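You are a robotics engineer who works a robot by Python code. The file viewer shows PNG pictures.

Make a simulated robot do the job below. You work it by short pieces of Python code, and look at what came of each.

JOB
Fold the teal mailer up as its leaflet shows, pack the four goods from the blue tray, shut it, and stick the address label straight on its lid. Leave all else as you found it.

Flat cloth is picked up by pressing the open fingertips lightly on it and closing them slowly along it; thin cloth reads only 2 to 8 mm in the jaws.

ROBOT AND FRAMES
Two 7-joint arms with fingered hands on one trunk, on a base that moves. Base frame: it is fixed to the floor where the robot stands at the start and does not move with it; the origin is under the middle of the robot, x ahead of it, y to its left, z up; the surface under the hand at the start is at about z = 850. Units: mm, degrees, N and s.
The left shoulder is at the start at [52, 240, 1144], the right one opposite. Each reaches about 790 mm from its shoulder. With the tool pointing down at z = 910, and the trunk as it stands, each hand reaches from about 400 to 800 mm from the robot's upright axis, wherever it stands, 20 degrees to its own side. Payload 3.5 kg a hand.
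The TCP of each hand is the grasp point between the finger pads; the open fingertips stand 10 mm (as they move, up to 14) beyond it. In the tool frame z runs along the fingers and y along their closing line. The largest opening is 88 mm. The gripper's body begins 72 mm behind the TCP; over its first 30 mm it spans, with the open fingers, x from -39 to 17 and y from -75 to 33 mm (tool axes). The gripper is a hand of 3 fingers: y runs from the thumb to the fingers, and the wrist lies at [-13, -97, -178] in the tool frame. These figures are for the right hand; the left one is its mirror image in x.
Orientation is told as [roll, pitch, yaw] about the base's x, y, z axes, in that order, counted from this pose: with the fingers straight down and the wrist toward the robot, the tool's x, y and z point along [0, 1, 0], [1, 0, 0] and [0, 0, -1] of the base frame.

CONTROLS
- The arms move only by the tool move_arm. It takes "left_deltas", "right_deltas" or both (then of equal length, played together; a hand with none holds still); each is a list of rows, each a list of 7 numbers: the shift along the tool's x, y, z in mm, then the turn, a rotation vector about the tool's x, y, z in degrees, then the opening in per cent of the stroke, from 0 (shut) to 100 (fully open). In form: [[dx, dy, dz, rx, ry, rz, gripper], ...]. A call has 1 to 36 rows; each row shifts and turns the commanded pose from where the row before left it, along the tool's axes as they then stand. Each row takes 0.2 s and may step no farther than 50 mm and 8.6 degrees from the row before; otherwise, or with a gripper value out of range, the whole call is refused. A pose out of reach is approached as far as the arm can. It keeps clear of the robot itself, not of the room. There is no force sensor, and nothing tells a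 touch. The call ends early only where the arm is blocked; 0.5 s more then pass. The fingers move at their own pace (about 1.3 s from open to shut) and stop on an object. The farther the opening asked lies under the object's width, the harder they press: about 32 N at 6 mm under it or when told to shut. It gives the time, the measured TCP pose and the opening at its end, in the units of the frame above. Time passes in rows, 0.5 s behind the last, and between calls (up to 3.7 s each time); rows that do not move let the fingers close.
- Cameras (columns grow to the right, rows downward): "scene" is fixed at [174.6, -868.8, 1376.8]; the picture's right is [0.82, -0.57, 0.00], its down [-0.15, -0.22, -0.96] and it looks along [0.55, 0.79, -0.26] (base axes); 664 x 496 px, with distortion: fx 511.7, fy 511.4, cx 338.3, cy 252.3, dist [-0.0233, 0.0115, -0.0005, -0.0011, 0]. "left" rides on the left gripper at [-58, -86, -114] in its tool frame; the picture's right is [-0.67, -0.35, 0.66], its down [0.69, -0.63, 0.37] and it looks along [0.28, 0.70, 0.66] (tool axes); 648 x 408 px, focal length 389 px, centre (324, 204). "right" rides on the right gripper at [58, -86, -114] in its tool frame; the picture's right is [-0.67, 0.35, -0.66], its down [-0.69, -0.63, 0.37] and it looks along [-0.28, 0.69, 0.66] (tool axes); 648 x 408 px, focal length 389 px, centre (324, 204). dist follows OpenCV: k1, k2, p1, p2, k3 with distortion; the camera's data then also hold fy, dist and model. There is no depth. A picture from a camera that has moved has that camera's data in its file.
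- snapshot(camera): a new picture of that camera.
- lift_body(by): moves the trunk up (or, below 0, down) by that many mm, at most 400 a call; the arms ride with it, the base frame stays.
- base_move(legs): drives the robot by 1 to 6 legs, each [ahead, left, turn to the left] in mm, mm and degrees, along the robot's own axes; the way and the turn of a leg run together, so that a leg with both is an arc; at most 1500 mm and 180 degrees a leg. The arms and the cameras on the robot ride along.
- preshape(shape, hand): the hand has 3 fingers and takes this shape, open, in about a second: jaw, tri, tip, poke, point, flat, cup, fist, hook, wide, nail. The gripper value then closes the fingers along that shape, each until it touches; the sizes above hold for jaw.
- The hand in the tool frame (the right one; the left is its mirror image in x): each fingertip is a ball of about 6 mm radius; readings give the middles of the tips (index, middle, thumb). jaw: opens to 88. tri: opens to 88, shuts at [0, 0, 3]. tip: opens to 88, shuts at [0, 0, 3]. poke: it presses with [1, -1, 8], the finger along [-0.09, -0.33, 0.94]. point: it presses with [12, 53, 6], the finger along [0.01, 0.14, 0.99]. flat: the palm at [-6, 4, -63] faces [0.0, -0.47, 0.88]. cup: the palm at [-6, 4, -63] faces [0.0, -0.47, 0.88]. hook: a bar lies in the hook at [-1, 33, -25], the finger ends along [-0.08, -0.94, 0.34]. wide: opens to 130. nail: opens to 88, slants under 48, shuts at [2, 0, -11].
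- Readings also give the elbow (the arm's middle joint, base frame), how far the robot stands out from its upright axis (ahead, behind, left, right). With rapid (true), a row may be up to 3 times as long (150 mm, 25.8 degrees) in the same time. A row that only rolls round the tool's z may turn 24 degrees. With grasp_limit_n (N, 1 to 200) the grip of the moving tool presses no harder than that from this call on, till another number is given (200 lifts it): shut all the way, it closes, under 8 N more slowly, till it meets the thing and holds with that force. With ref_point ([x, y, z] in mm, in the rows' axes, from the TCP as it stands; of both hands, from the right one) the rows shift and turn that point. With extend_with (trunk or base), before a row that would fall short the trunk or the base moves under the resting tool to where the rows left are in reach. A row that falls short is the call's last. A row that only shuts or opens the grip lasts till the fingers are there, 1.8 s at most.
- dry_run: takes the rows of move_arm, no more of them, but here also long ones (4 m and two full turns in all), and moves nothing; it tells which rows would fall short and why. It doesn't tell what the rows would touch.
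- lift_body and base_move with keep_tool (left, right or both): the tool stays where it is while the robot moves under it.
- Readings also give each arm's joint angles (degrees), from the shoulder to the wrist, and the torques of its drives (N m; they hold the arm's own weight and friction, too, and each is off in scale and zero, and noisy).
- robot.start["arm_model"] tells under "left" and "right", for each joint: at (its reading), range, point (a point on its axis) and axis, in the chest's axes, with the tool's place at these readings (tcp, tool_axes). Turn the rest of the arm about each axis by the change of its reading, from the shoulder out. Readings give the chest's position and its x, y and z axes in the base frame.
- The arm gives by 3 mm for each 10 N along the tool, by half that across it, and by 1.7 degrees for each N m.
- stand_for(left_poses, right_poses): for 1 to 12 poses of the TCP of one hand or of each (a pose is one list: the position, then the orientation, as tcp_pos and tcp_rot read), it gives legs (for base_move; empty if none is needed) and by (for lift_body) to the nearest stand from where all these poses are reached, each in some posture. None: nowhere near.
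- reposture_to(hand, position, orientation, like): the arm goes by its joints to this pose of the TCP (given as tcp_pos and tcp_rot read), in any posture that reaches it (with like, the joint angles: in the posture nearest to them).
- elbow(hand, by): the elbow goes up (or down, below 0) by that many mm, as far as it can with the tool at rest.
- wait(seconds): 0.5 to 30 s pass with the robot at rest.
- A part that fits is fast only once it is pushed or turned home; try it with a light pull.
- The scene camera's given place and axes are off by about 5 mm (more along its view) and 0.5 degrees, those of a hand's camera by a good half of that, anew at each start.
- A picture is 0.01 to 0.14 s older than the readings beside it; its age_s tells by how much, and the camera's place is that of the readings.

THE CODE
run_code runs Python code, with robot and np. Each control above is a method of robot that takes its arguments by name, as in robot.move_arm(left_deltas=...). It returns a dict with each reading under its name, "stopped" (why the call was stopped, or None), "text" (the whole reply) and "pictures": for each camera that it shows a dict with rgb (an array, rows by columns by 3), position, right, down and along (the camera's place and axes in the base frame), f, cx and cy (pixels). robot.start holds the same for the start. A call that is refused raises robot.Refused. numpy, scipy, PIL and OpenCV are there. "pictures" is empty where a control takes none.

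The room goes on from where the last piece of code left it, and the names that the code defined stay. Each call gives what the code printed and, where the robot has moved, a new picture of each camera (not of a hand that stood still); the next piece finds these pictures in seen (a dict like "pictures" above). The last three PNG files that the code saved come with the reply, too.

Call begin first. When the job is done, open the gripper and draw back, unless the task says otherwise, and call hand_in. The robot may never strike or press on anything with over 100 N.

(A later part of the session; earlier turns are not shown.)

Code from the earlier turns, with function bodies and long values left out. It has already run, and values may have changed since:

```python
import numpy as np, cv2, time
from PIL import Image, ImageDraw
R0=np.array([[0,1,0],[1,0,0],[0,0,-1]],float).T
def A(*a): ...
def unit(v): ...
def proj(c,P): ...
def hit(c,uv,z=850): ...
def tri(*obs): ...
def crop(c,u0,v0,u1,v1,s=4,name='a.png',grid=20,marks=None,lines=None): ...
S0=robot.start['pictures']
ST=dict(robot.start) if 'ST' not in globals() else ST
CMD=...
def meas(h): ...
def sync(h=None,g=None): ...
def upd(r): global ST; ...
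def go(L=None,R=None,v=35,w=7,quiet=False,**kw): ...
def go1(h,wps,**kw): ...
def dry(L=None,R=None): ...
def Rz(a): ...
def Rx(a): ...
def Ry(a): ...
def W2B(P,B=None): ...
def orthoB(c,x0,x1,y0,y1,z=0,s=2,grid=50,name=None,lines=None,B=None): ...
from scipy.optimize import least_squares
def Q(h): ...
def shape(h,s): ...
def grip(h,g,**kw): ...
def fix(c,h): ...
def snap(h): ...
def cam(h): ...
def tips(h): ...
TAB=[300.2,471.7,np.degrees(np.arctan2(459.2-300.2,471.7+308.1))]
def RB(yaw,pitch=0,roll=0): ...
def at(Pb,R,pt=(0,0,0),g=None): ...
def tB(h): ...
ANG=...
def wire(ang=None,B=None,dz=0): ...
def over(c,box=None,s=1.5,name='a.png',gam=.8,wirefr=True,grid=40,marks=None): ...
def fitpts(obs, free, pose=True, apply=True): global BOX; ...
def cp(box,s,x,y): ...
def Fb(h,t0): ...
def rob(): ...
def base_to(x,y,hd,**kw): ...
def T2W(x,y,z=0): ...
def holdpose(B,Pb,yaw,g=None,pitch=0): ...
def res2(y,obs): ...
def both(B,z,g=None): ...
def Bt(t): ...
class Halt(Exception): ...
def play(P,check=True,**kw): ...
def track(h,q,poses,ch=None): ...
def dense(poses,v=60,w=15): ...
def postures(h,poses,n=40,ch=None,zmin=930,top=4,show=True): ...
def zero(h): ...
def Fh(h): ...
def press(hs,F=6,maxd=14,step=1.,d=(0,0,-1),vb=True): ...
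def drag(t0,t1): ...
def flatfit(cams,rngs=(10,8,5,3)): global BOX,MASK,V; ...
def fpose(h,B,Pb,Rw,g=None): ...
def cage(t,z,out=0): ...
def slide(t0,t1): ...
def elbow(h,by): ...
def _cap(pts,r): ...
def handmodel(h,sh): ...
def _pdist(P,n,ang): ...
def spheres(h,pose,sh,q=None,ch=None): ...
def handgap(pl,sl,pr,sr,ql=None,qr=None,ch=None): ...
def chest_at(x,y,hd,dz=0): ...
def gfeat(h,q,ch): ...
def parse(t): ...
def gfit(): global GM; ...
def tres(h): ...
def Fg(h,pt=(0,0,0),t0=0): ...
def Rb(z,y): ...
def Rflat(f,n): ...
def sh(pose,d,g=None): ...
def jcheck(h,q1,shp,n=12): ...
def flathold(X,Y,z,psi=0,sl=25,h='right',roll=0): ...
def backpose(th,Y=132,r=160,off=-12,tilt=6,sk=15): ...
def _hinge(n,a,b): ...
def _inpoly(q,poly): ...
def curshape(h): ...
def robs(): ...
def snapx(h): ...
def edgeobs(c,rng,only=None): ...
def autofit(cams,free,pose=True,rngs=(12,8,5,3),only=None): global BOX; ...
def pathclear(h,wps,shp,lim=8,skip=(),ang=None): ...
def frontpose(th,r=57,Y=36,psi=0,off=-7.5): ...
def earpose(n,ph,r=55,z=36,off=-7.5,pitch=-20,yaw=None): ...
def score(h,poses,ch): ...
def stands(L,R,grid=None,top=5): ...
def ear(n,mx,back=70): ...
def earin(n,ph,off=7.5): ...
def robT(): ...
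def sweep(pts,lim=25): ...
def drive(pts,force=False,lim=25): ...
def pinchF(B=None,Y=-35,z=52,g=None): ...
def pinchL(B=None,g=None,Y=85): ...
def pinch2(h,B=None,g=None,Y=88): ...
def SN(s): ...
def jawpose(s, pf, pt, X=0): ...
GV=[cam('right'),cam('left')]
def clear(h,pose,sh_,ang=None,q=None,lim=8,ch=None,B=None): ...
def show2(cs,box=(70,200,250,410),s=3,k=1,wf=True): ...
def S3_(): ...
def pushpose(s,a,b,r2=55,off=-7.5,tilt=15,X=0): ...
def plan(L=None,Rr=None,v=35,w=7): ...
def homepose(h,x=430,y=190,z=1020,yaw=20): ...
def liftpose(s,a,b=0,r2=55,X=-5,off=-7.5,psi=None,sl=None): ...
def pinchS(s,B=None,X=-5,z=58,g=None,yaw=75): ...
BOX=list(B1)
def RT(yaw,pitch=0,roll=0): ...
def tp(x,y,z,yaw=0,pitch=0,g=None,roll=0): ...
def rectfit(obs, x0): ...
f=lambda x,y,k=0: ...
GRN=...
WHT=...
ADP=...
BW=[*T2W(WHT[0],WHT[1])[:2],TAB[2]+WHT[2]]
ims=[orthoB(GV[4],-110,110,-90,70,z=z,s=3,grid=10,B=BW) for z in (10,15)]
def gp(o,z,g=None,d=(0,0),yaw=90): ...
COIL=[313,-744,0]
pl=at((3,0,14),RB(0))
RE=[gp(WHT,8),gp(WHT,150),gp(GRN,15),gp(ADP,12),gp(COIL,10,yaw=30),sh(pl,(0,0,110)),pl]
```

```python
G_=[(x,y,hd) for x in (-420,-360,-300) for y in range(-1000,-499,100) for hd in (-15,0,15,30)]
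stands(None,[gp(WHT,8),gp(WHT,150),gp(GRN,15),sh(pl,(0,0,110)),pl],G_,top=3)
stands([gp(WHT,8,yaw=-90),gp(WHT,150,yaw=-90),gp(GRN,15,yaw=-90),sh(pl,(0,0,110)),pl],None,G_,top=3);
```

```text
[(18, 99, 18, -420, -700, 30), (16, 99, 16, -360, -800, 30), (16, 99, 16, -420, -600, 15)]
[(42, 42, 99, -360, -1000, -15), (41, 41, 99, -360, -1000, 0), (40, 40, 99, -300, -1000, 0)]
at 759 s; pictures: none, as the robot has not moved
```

```python
go(R=[tp(200,-960,170,15,0),homepose('right',x=480)],quiet=True)
drive([(-405,-690,24)]); cs=S3_(); autofit(cs,['B'],rngs=(6,4,3))
shape('right','wide'); grip('right',76); print(ST['right_width'],ST['right_fingertips'])
pl=at((3,0,14),RB(0))
wr=[gp(WHT,110),gp(WHT,8),gp(WHT,140),sh(pl,(0,-130,130)),sh(pl,(0,0,110)),pl]
print(dry(R=wr)); postures('right',wr,top=2); print(Q('right'))
```

```text
robot (table) [-404.29 -690.45   23.38] [542.0, 252.0, 537.0, 548.0]
fit [520.6  67.5  11.4] {'B': (86.2, 0)} n [35, 18, 25] med 0.32
98.0 [[5.6, 55.2, -0.2], [-9.3, 54.7, 0.5], [0.6, -54.4, -2.7]]
every row is in reach
right fingertips at the last pose, as now bent (base frame): [[576.0, 86.0, 864.0], [578.0, 71.0, 864.0], [469.0, 58.0, 866.0]]
right 4 [  38.   58.    8.   75.  139. -134.  -18.] m 18 [ 492. -554. 1030.] -> [  74.   11.  -57.   67.   60. -111.  121.] [ 446. -250. 1034.]
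right 3 [  40.   75.  -18.   75.  146. -106.  -38.] m 15 [ 492. -595. 1098.] -> [  82.   15.  -71.   67.   70. -105.  126.] [ 462. -248. 1073.]
[ 60.6  69.2 -35.6 125.7  94.1 -95.   74. ]
at 767 s; pictures: scene, right, left
```

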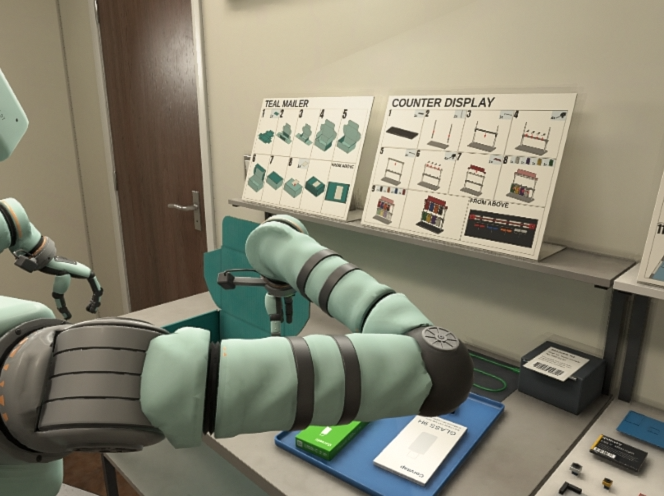

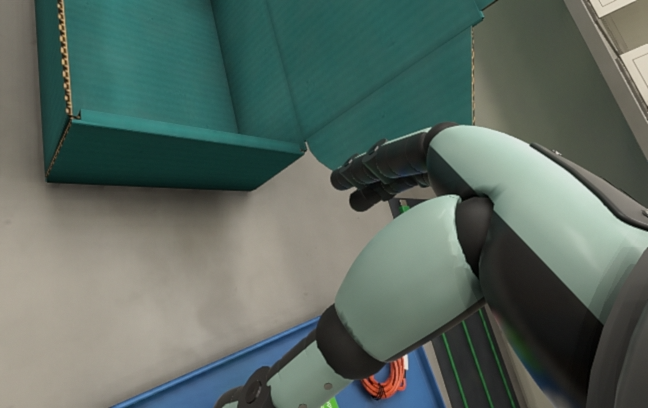

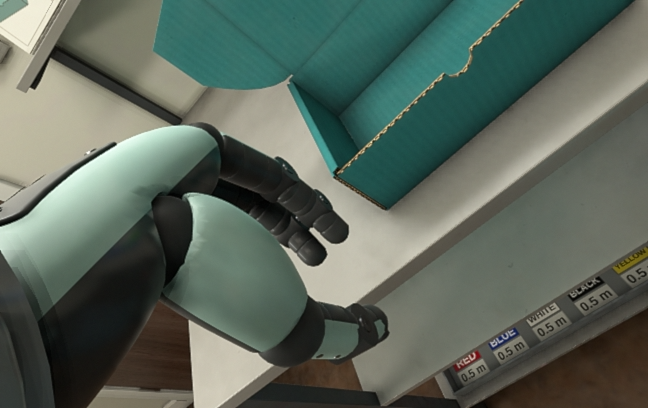

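```python
def obox(o,z=None): 
    z=o[5] if z is None else z
    return [T2W(*(A(o[0],o[1],z)+Rz(o[2])@A(a*o[3]/2,b*o[4]/2,0))) for a,b in ((1,1),(1,-1),(-1,-1),(-1,1),(1,1))]
def oline(o): 
    P=np.array(obox(o)); return np.vstack([np.linspace(P[i],P[i+1],8) for i in range(4)])
go(R=[gp(WHT,130)]); sync('right'); go(R=[gp(WHT,32)],v=15)
c=snap('right'); crop(c,0,0,648,408,s=1.5,name='a.png',grid=40,lines=[oline(WHT),oline(GRN)],marks=[A(*t[:2],860) for t in tips('right')]); print(W2B(tips('right'),BW))
```

```text
right t 769.0 [ 689.9 -361.8  980.4] [ -0.1  -0.5 110.3] err [-1.28  0.96  0.4 ] [0.5  0.08 0.08] w 98.0 q [  41   76  -15   76  147 -110  -34] el [ 491 -597 1101]
right t 771.0 [ 691.5 -363.4  878.9] [ -0.1   0.2 110.3] err [ 0.32 -0.64 -3.1 ] [-0.15 -0.16  0.08] w 98.0 q [  33   67  -14   72  136 -103  -45] el [ 480 -586 1049]
[[ -5.6   54.48  28.9 ]
 [  9.3   54.    28.23]
 [ -0.45 -55.1   31.79]]
at 771 s; pictures: scene, right, a.png
```

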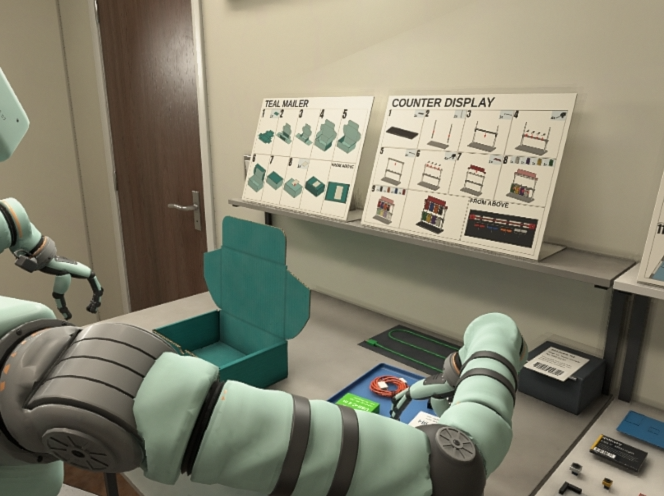

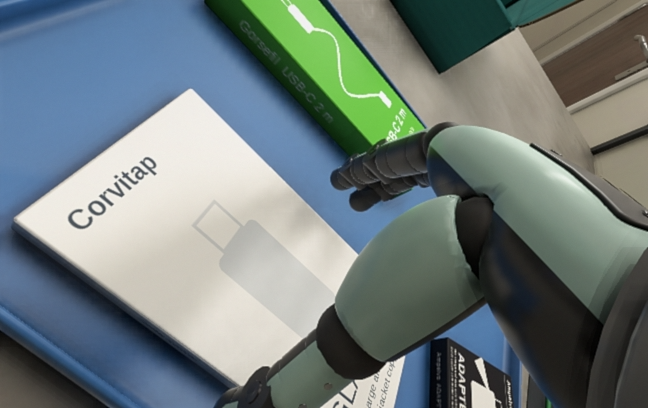

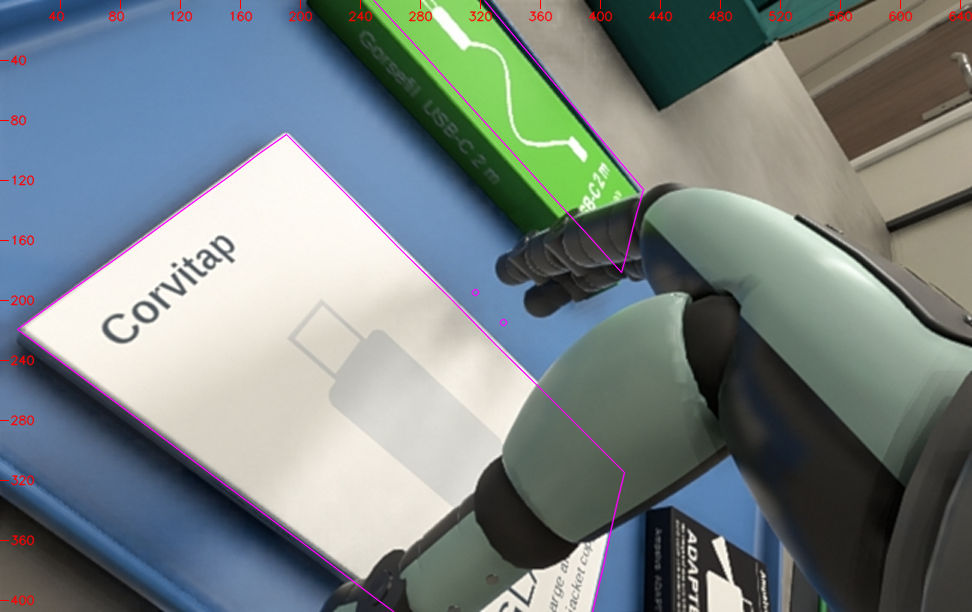

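```python
upd(robot.wait(seconds=.5)); sync('right')
go(R=[gp(WHT,17,d=(0,1.5))],v=6,quiet=True); zero('right')
for i in range(12):
    go(R=[[CMD['right'][0]-A(0,0,1)]],quiet=True); F=Fh('right')
    if F[2]>1.8: break
print(F,W2B(CMD['right'][0],BW),W2B(tips('right'),BW))
go(R=[[CMD['right'][0]+A(0,0,1.5)]],quiet=True)
grip('right',50,grasp_limit_n=14); upd(robot.wait(seconds=.6)); print(ST['right_width'],Fh('right'),W2B(tips('right'),BW))
go(R=[[CMD['right'][0]+A(0,0,25)]],v=5); print(ST['right_width'],Fh('right'))
```

```text
[ 0.68 -0.9   4.41] [-0.   1.5  7. ] [[ -5.16  55.38  10.82]
 [ 10.74  55.51  10.86]
 [  0.   -54.21  13.11]]
76.5 [ 0.97 -0.38  6.86] [[ -5.68  44.9   10.72]
 [  7.92  45.92  10.17]
 [ -0.14 -49.19  12.5 ]]
right t 780.9 [ 690.5 -361.5  885.4] [  0.4   0.3 110.3] err [-0.16 -0.15  1.9 ] [-0.42  0.27  0.08] w 64.7 q [  34   67  -14   72  136 -104  -43] el [ 481 -586 1053]
64.7 [ 0.7   0.1  -0.38]
at 781 s; pictures: scene, right
```

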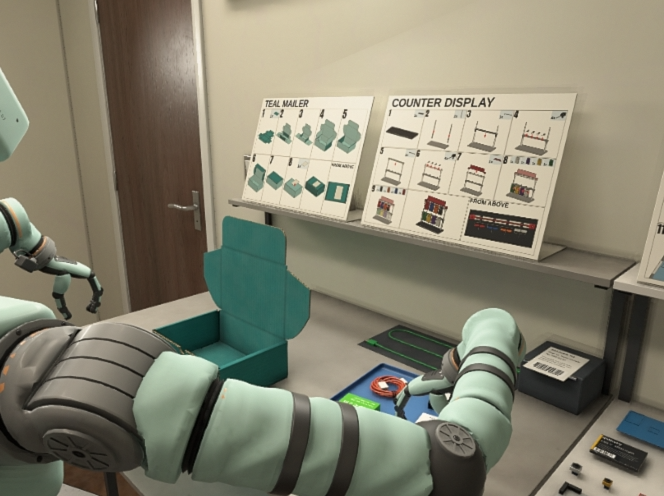

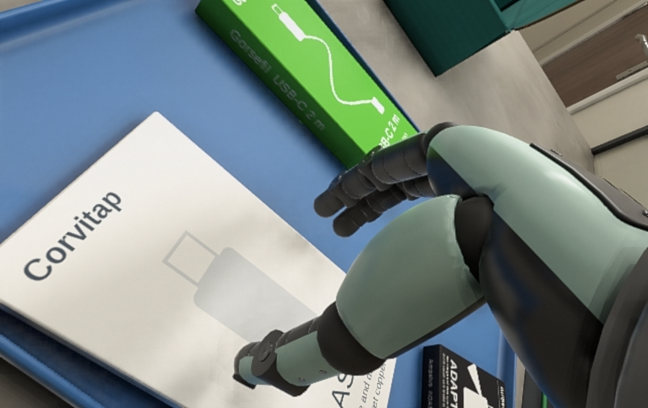

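```python
c0=cam('right'); grip('right',76)
go(R=[gp(WHT,110,d=(0,-40))],v=15,quiet=True); c1=snap('right')
go(R=[tp(210,-1010,130,25,5)],quiet=True); c2=snap('right')
Image.fromarray(np.hstack([crop(c,0,0,420,408,s=1.3,name=None,grid=40,lines=[oline(WHT)]) for c in (c0,c1,c2)])).save('a.png')
```

```text
at 787 s; pictures: scene, right, a.png
```

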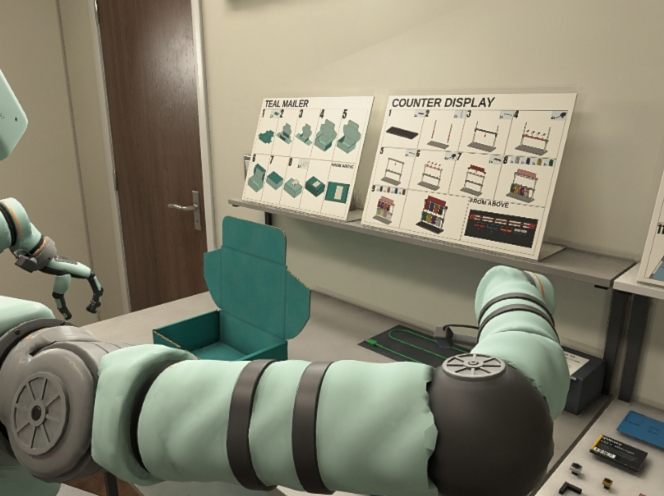

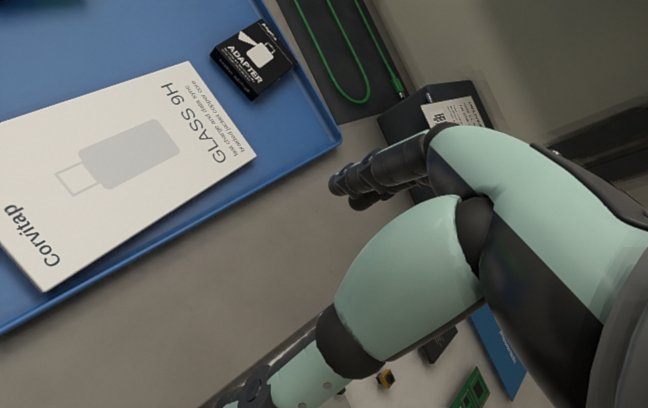

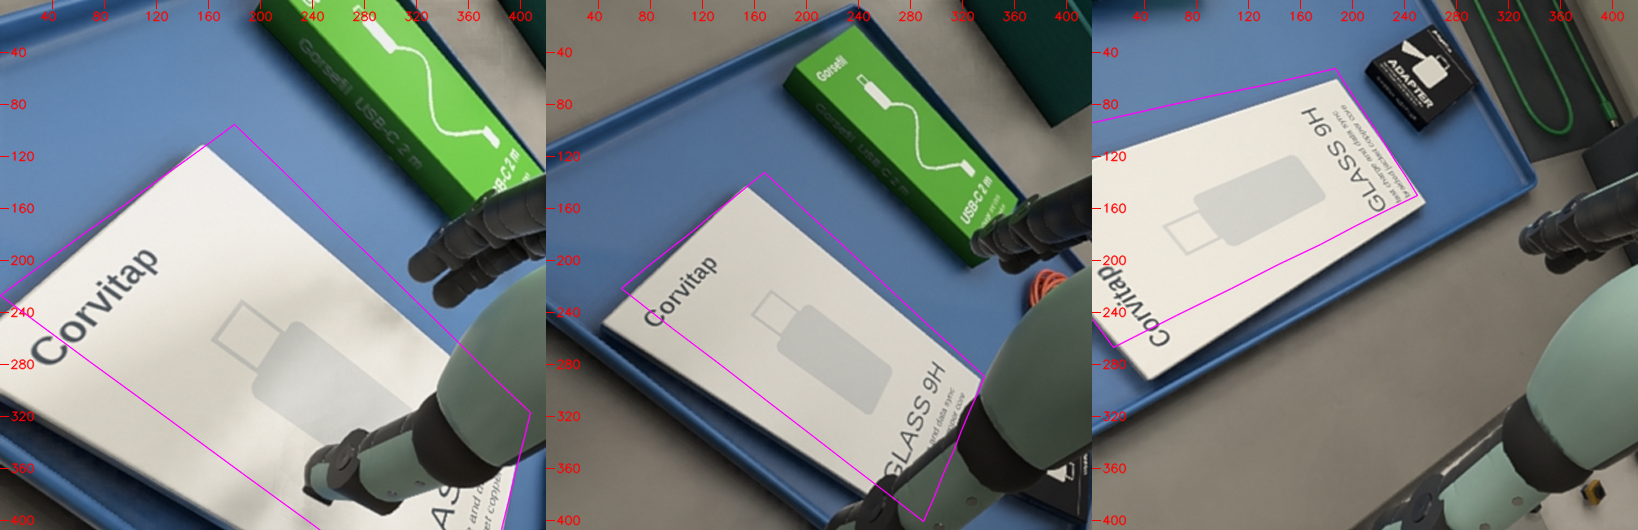

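```python
g3=lambda x,y,k:((x-546*k)/1.3,y/1.3)
W1=rectfit([(c0,g3(203,145,0)),(c1,g3(747,186,1)),(c1,g3(601,323,1)),(c2,g3(1338,79,2)),(c2,g3(1425,202,2)),(c2,g3(1150,379,2))],[217,-905,12,165,87,10.5])
WHT=W1.copy(); THW=A(0.6,-54.4,-2.7)
def tpose(o,d,z,pitch=18):
    P=A(o[0],o[1],z)+Rz(o[2])@A(d[0],d[1],0); R=RT(o[2]+80,pitch); return [T2W(*P)-R@THW,R,None]
print(dry(R=[tpose(WHT,(0,-5),60),tpose(WHT,(0,-5),15)]),W2B(tpose(WHT,(0,-5),15)[0]+tpose(WHT,(0,-5),15)[1]@A(0,55,0),TAB))
```

```text
[ 218.5 -906.4   12.   161.9   86.3   10.9] 5.0 0.4
every row is in reach
right fingertips at the last pose, as now bent (base frame): [[670.0, -281.0, 830.0], [683.0, -275.0, 829.0], [699.0, -379.0, 866.0]] [ 216.61 -808.08  -21.37]
at 787 s; pictures: scene
```

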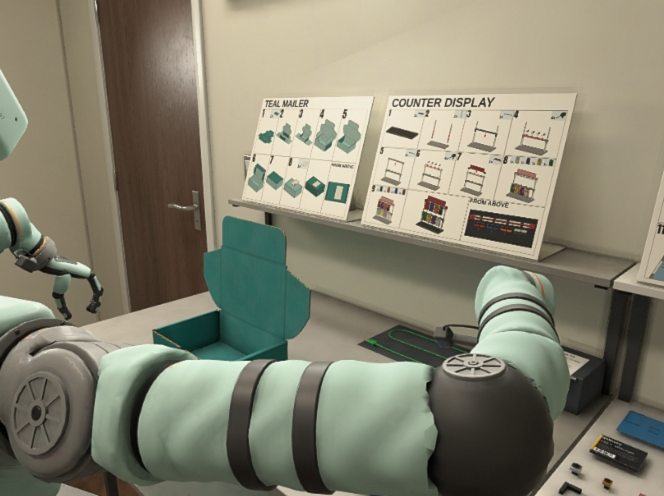

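```python
w=tpose(WHT,(0,-5),23,-20); print(W2B(w[0]+w[1]@A(0,55,0),TAB))
go(R=[tpose(WHT,(0,-5),90,-20)],quiet=True); sync('right'); go(R=[w],v=15,quiet=True); press('right',2,maxd=10)
go(R=[[CMD['right'][0]+Rz(TAB[2]+10)@A(0,17,0)]],v=3,quiet=True); print(Fh('right'))
go(R=[[CMD['right'][0]+A(0,0,15)]],v=4,quiet=True)
go(R=[gp(WHT,110,d=(0,-30))],v=20,quiet=True); c1=snap('right')
crop(c1,0,0,480,408,s=1.5,name='a.png',grid=40,lines=[oline(WHT),oline(GRN)]);
```

```text
[ 216.59 -807.57   57.88]
press right F [ 0.05 -0.58  3.42] cmd [  83.72 -419.01   33.07] tips [[78.4, -367.2, 55.1], [91.3, -363.9, 54.7], [86.1, -470.6, 19.3]] 
[ 0.09 -2.37  3.22]
at 798 s; pictures: scene, right, a.png
```

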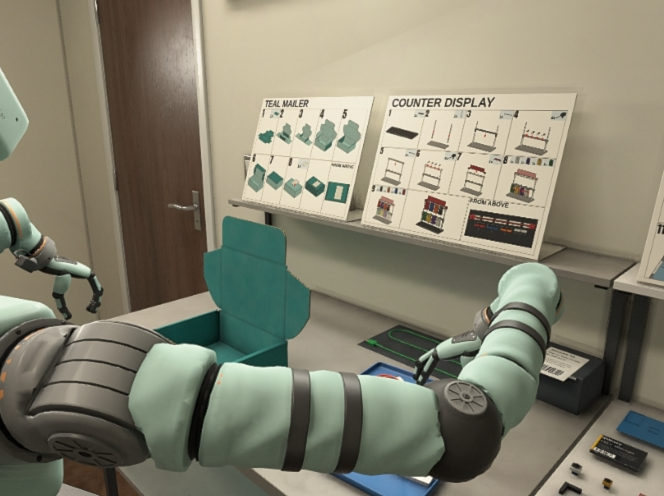

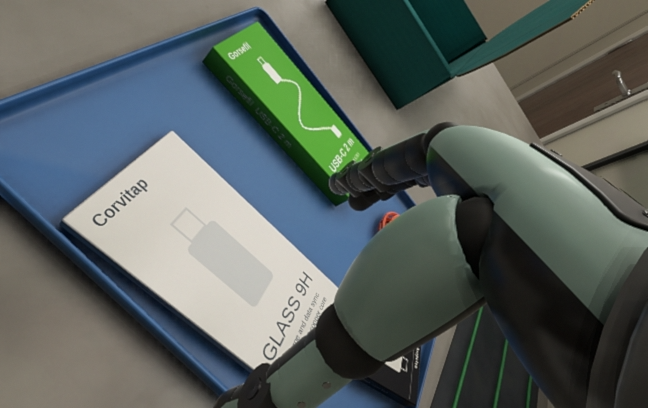

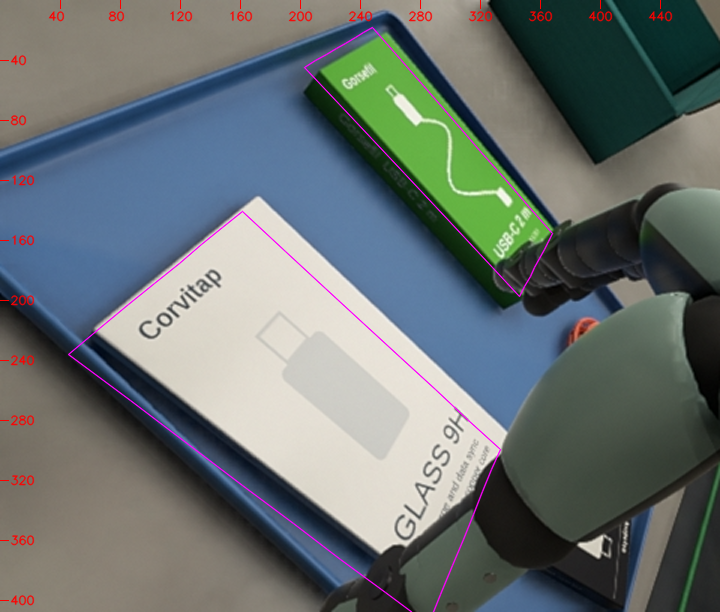

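```python
P1,P2,P3=[W2B(hit(c1,(x/1.5,y/1.5),861),TAB) for x,y in ((259,197),(94,328),(395,549))]
d=unit(P3-P2); yw=np.degrees(np.arctan2(d[1],d[0])); cen=(P1+P2)/2+d*82.5; print(P1,P2,np.linalg.norm(P1-P2),yw,cen)
WHT=A(cen[0],cen[1],yw,165,87,11); BW=[*T2W(WHT[0],WHT[1])[:2],TAB[2]+WHT[2]]
def gp(o,z,g=None,d=(0,0),yaw=90,pitch=0):
    P=A(o[0],o[1],z)+Rz(o[2])@A(d[0],d[1],0); return tp(*P,o[2]+yaw,pitch,g=g)
go(R=[gp(WHT,40,pitch=-1.6)],v=20,quiet=True); upd(robot.wait(seconds=.5)); sync('right')
go(R=[gp(WHT,15,pitch=-1.6)],v=6,quiet=True); print(W2B(tips('right'),BW)); zero('right')
for i in range(12):
    go(R=[[CMD['right'][0]-A(0,0,1)]],quiet=True); F=Fh('right')
    if F[2]>3: break
print(F,W2B(CMD['right'][0],BW),W2B(tips('right'),BW))
c=snap('right'); crop(c,0,0,648,408,s=1.2,name='a.png',grid=40,lines=[oline(WHT)]);
```

```text
[ 127.49 -869.5    11.  ] [ 144.76 -954.55   11.  ] 86.78569438284187 13.668193013908082 [ 216.29 -892.53   11.  ]
[[ -2.27  54.26  18.7 ]
 [ 10.74  56.69  17.35]
 [  1.06 -54.6   15.67]]
[ 0.22 -1.13  3.85] [0. 0. 8.] [[ -3.97  55.22  10.51]
 [  9.44  57.44  10.05]
 [ -1.13 -54.89   8.63]]
at 805 s; pictures: scene, right, a.png
```

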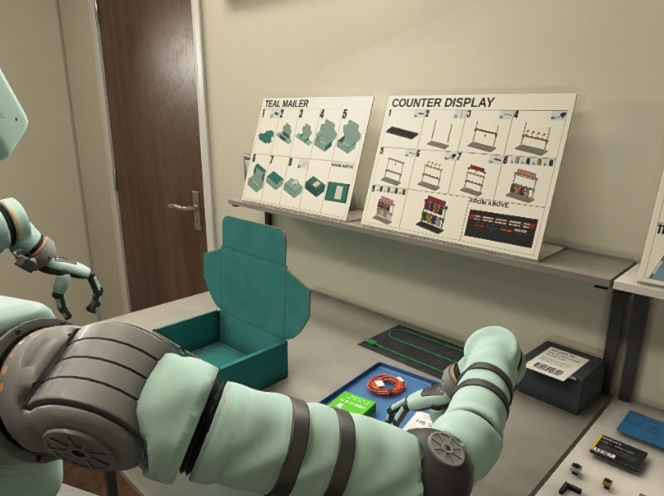

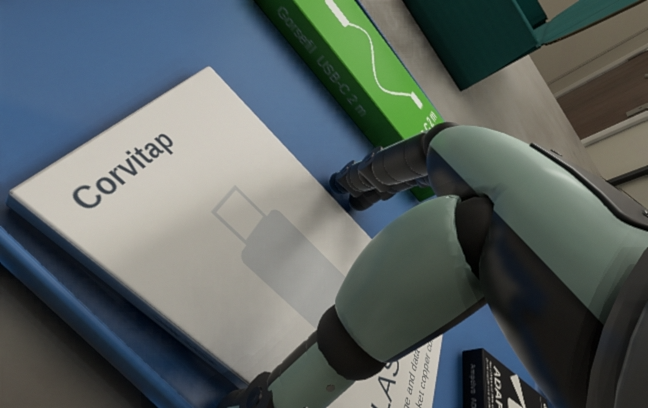

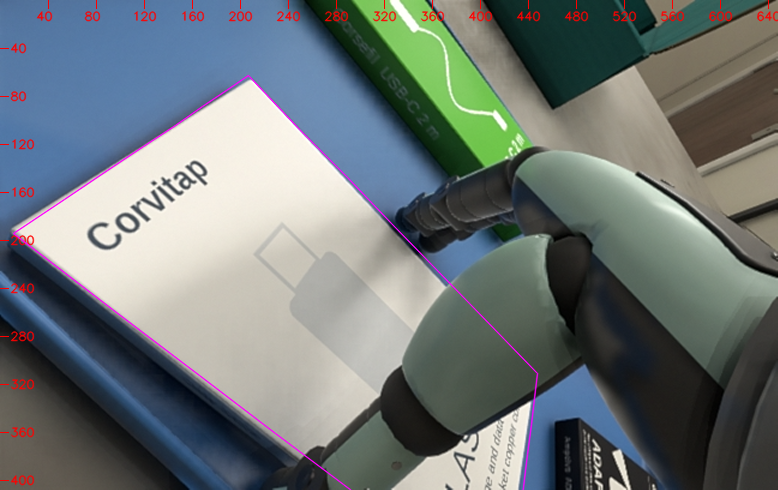

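```python
go(R=[[CMD['right'][0]+A(0,0,1)]],quiet=True)
grip('right',55,grasp_limit_n=7); upd(robot.wait(seconds=.8)); print(ST['right_width'],Fh('right'),W2B(tips('right'),BW))
go(R=[[CMD['right'][0]+A(0,0,20)]],v=4); print(ST['right_width'],Fh('right'),ST['right_fingertips'])
```

```text
84.5 [ 0.2  -0.82  6.69] [[ -4.72  46.39  10.93]
 [  8.81  50.58  11.38]
 [  0.02 -49.88  10.48]]
right t 808.5 [ 691.7 -358.   879.6] [  0.1  -1.6 114.9] err [1.25 1.62 0.6 ] [-0.04  0.09 -0.29] w 81.4 q [  36   65  -14   68  139 -108  -47] el [ 488 -576 1047]
81.4 [-0.33 -0.15 -0.26] [[5.2, 45.1, 3.7], [-9.1, 47.2, 2.6], [0.7, -49.7, 0.6]]
at 809 s; pictures: scene, right
```

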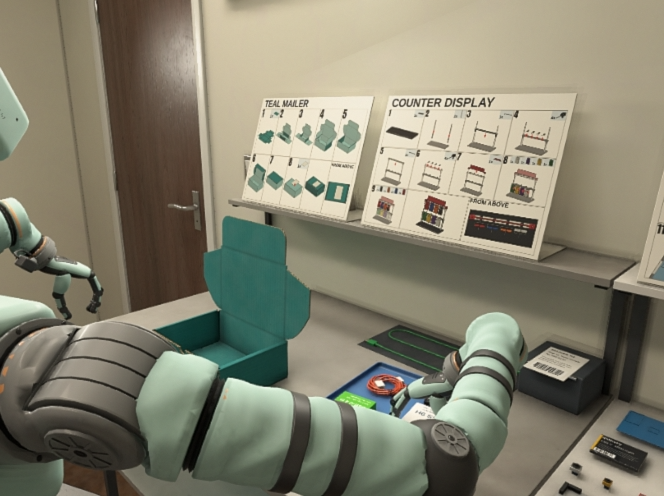

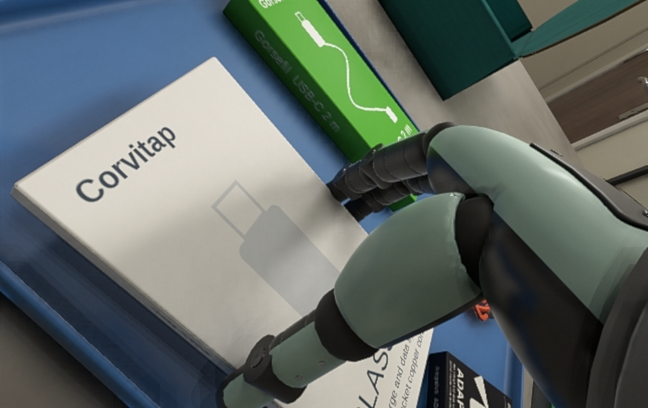

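```python
import inspect
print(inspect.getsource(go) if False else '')
print(meas('right'), meas('left'))
print(BOX, ANG)
print(WHT, GRN, ADP)
r=robot.wait(seconds=0.5); print(r['text'][:1500])
```

```text
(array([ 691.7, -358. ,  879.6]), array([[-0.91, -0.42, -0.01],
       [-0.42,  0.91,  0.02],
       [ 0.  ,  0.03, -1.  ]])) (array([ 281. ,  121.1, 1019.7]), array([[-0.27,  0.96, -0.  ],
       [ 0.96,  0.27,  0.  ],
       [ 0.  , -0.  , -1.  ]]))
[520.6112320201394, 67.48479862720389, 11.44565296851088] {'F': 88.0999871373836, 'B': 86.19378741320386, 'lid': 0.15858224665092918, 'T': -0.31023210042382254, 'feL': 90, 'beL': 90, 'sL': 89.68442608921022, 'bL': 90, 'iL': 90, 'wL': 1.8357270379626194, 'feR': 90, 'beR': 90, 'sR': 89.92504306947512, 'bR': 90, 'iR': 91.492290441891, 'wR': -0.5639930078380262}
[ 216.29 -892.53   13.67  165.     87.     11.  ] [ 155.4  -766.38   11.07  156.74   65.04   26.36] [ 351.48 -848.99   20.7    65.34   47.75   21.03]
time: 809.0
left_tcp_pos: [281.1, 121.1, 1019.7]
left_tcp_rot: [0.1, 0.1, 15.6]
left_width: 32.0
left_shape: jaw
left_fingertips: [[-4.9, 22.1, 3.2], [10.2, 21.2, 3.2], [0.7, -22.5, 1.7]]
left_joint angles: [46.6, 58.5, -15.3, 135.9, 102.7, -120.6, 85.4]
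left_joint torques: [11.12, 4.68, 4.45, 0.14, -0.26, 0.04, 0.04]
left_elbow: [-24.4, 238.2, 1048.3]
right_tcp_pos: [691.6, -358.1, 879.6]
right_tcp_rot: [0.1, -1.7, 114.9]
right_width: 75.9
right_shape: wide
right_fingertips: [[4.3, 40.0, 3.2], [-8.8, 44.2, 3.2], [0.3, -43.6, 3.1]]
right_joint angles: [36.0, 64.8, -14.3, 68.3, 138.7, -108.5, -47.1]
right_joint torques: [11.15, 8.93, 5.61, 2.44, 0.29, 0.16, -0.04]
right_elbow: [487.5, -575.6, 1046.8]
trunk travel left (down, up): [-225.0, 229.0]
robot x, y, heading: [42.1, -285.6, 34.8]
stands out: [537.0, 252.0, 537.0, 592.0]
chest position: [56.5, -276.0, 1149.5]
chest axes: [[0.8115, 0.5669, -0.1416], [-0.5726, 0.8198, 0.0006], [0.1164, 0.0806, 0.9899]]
at 809 s; pictures: scene, right
```

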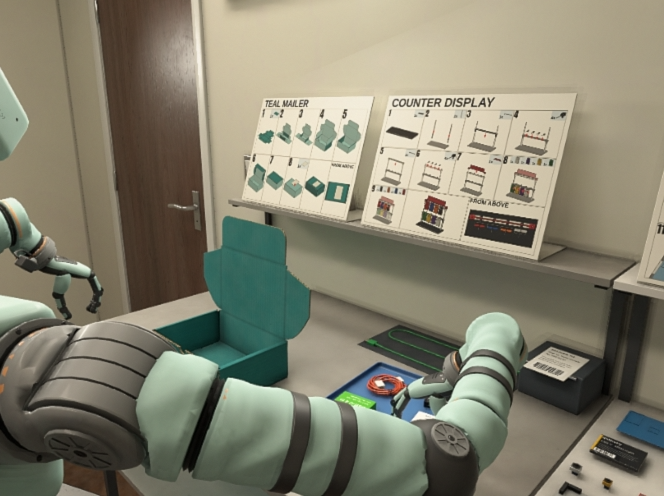

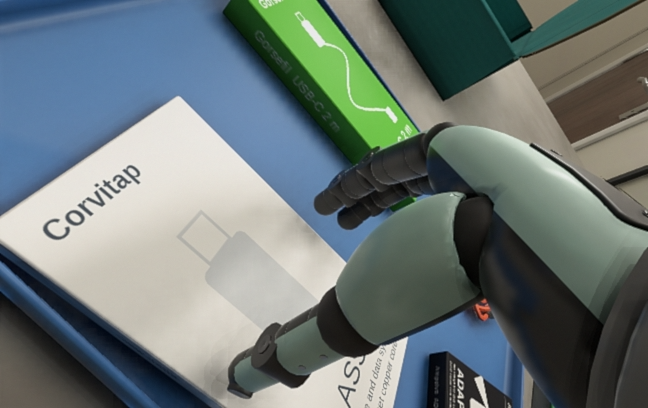

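```python
import inspect
c=snap('right')
crop(c,0,0,648,408,2,'a.png')
r=robot.wait(seconds=0.5); print(r['right_width'], r['right_fingertips'])
```

```text
71.7 [[5.3, 38.7, 3.9], [-9.3, 41.3, 3.6], [-0.2, -41.6, 3.4]]
at 810 s; pictures: scene, right, a.png
```

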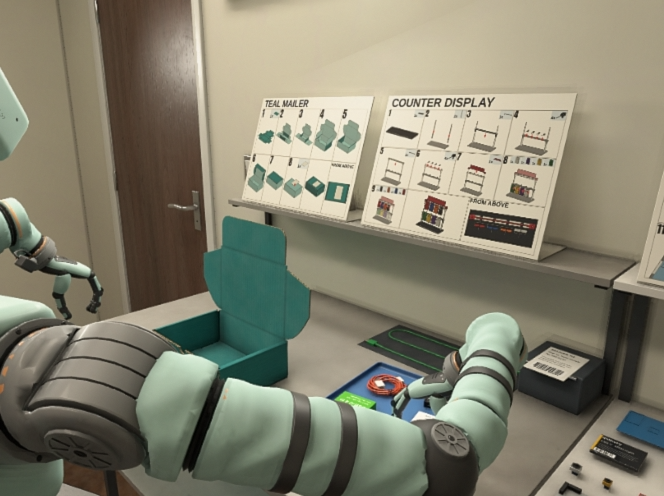

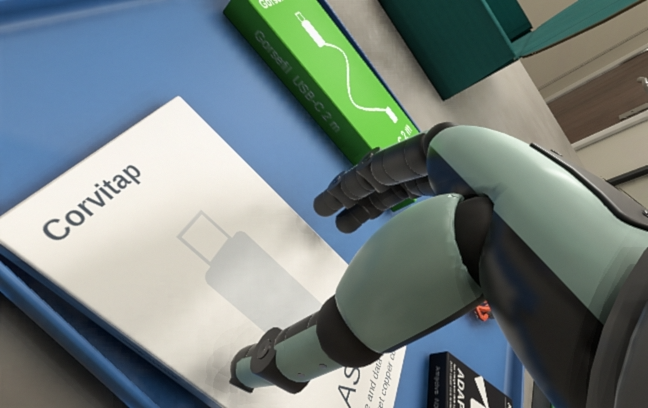

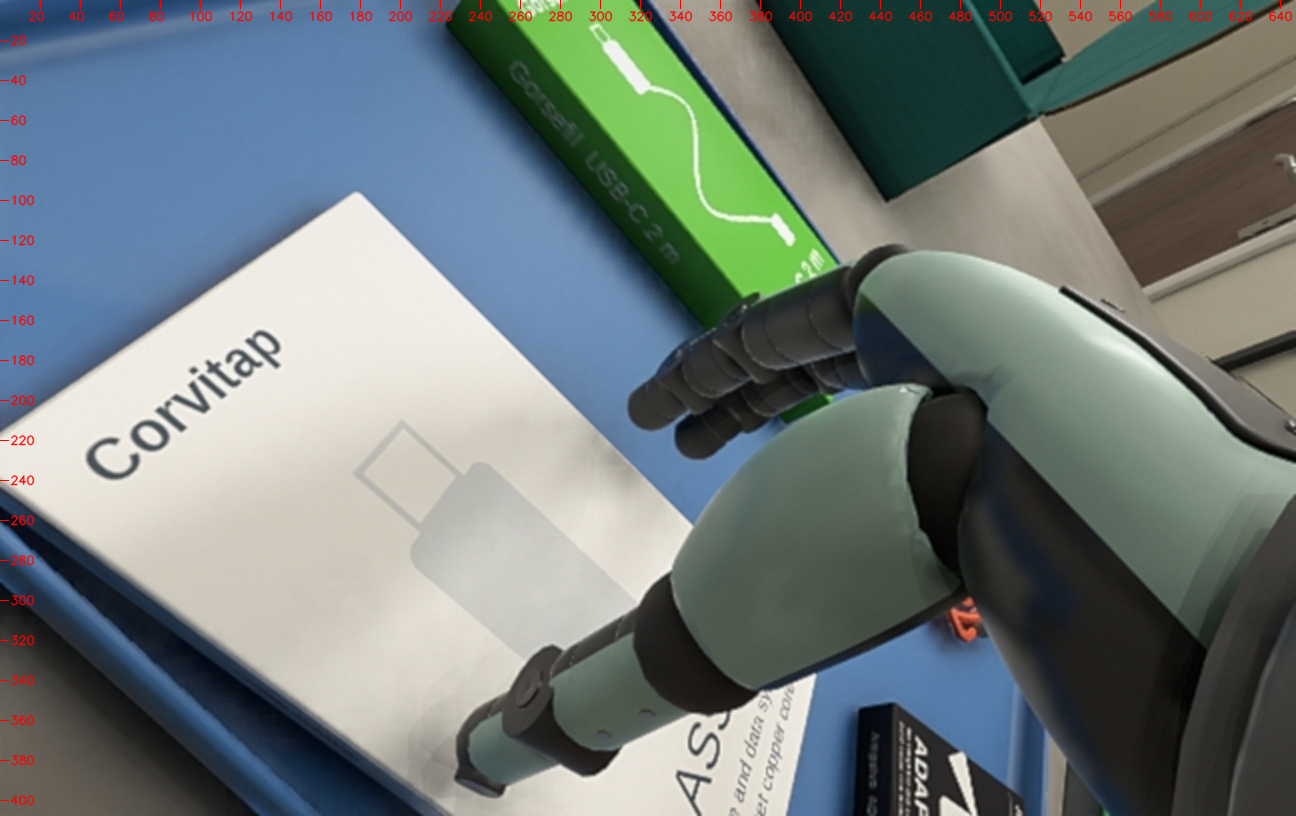

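```python
sync('right')
p,R=meas('right')
go1('right',[[p+A([0,0,60]),None,70]],v=20)
c1=snap('right')
go1('right',[tp(216,-870,170,90,0,70)],v=30)
c2=snap('right')
crop(c1,0,0,648,408,2,'a.png');crop(c2,0,0,648,408,2,'b.png')
print(robT())
```

```text
Traceback (most recent call last):
  File "code120", line 3, in <module>
    go1('right',[[p+A([0,0,60]),None,70]],v=20)
    ~~~^^^^^^^^^^^^^^^^^^^^^^^^^^^^^^^^^^^^^^^^
  File "code30", line 8, in play
    args={h+'_deltas':deltas(CMD[h],P[h][i:i+36]) for h in P}
                      ~~~~~~^^^^^^^^^^^^^^^^^^^^^
ValueError: matmul: Input operand 1 has a mismatch in its core dimension 0, with gufunc signature (n?,k),(k,m?)->(n?,m?) (size 1 is different from 3)
at 810 s; pictures: none, as the robot has not moved
```

```python
import dis
print(A(1,2,3))
p,R=meas('right')
go1('right',[[p+A(0,0,60),None,70]],v=20)
c1=snap('right')
go1('right',[tp(216,-870,170,90,0,70)],v=30)
c2=snap('right')
crop(c1,0,0,648,408,2,'a.png');crop(c2,0,0,648,408,2,'b.png')
print(robT())
```

```text
[1. 2. 3.]
right t 810.6 [ 689.9 -359.3  938.3] [  0.   -1.6 114.9] err [-1.8 -1.3 -1.3] [ 0.04 -0.09 -0.  ] w 89.5 q [  39   70  -15   72  145 -112  -40] el [ 491 -587 1077]
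right t 811.7 [ 685.3 -337.9 1018. ] [ -0.1   0.  101.6] err [-0.36 -0.29 -2.  ] [ 0.02 -0.1   0.08] w 90.0 q [  43   78  -15   82  144 -104  -22] el [ 489 -597 1119]
[-404.29 -690.45   23.28]
at 812 s; pictures: scene, right, a.png, b.png
```

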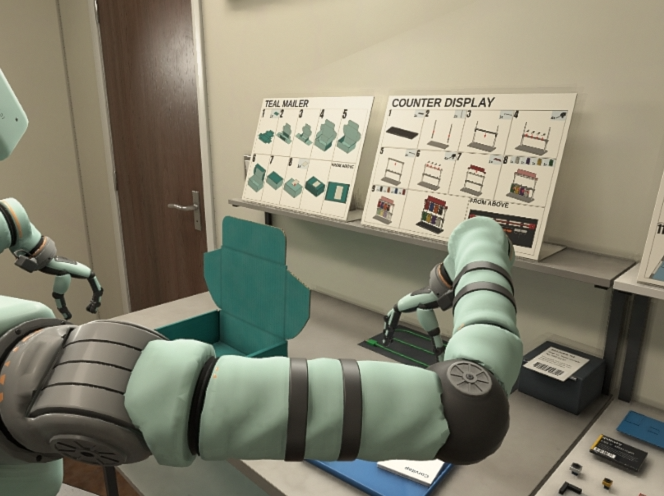

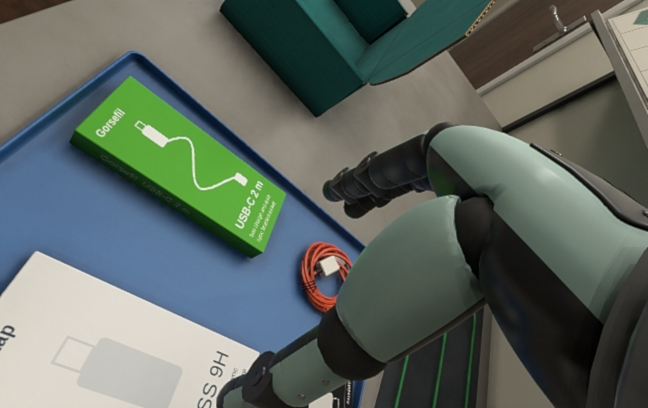

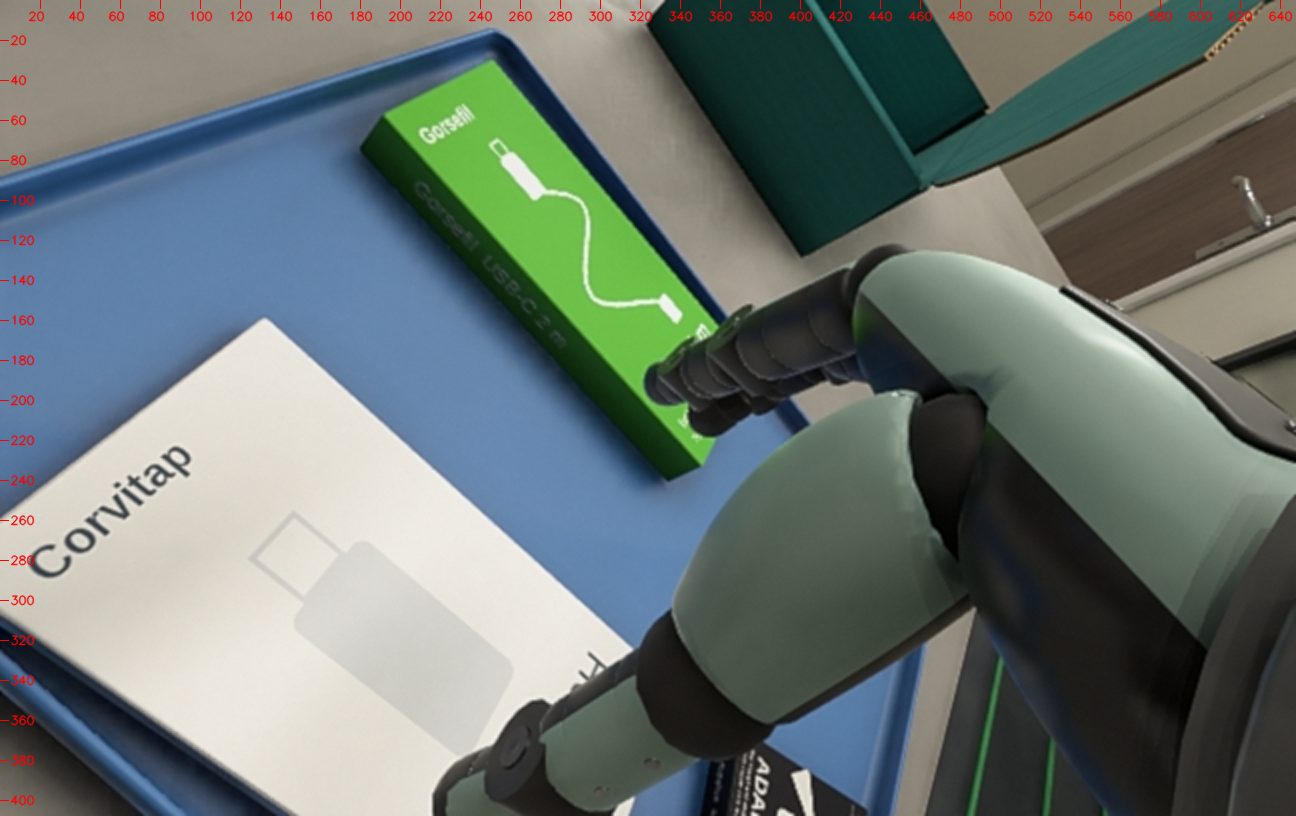

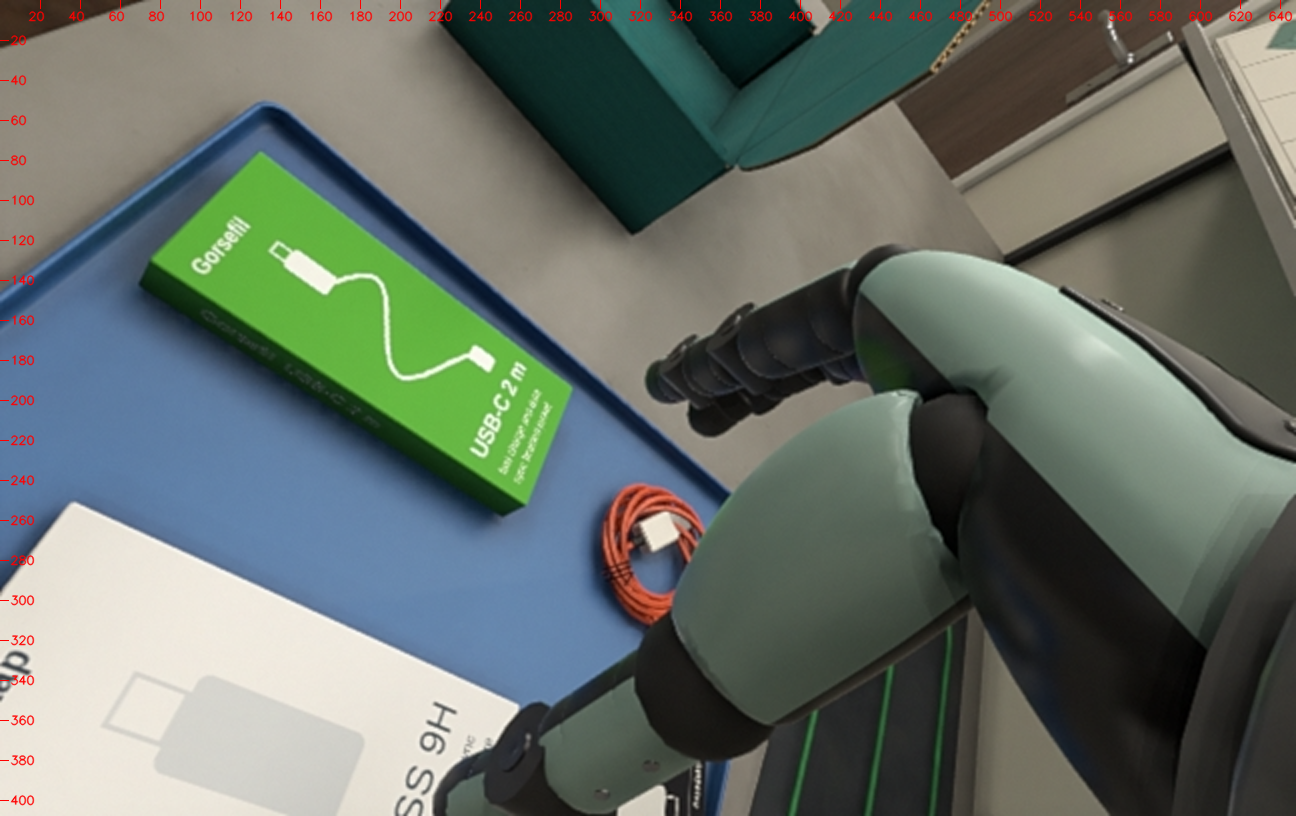

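```python
go1('right',[tp(216,-985,130,80,0,70)],v=30)
c3=snap('right')
go1('right',[tp(120,-920,120,25,0,70)],v=30)
c4=snap('right')
crop(c3,0,0,648,408,2,'a.png');crop(c4,0,0,648,408,2,'b.png')
```

```text
right t 813.1 [ 707.7 -449.   978.3] [-0.1 -0.1 91.5] err [-0.94  1.29 -1.7 ] [ 0.1  -0.1  -0.02] w 90.7 q [ 22  84  -2  75 146 -99 -35] el [ 454 -649 1123]
right t 815.2 [ 600.3 -406.7  970.2] [-0.2  0.  36.7] err [-1.29 -0.92  0.2 ] [-0.16 -0.12  0.18] w 90.7 q [-33  89  37 127  90 -64  50] el [ 368 -715 1164]
at 815 s; pictures: scene, right, a.png, b.png
```

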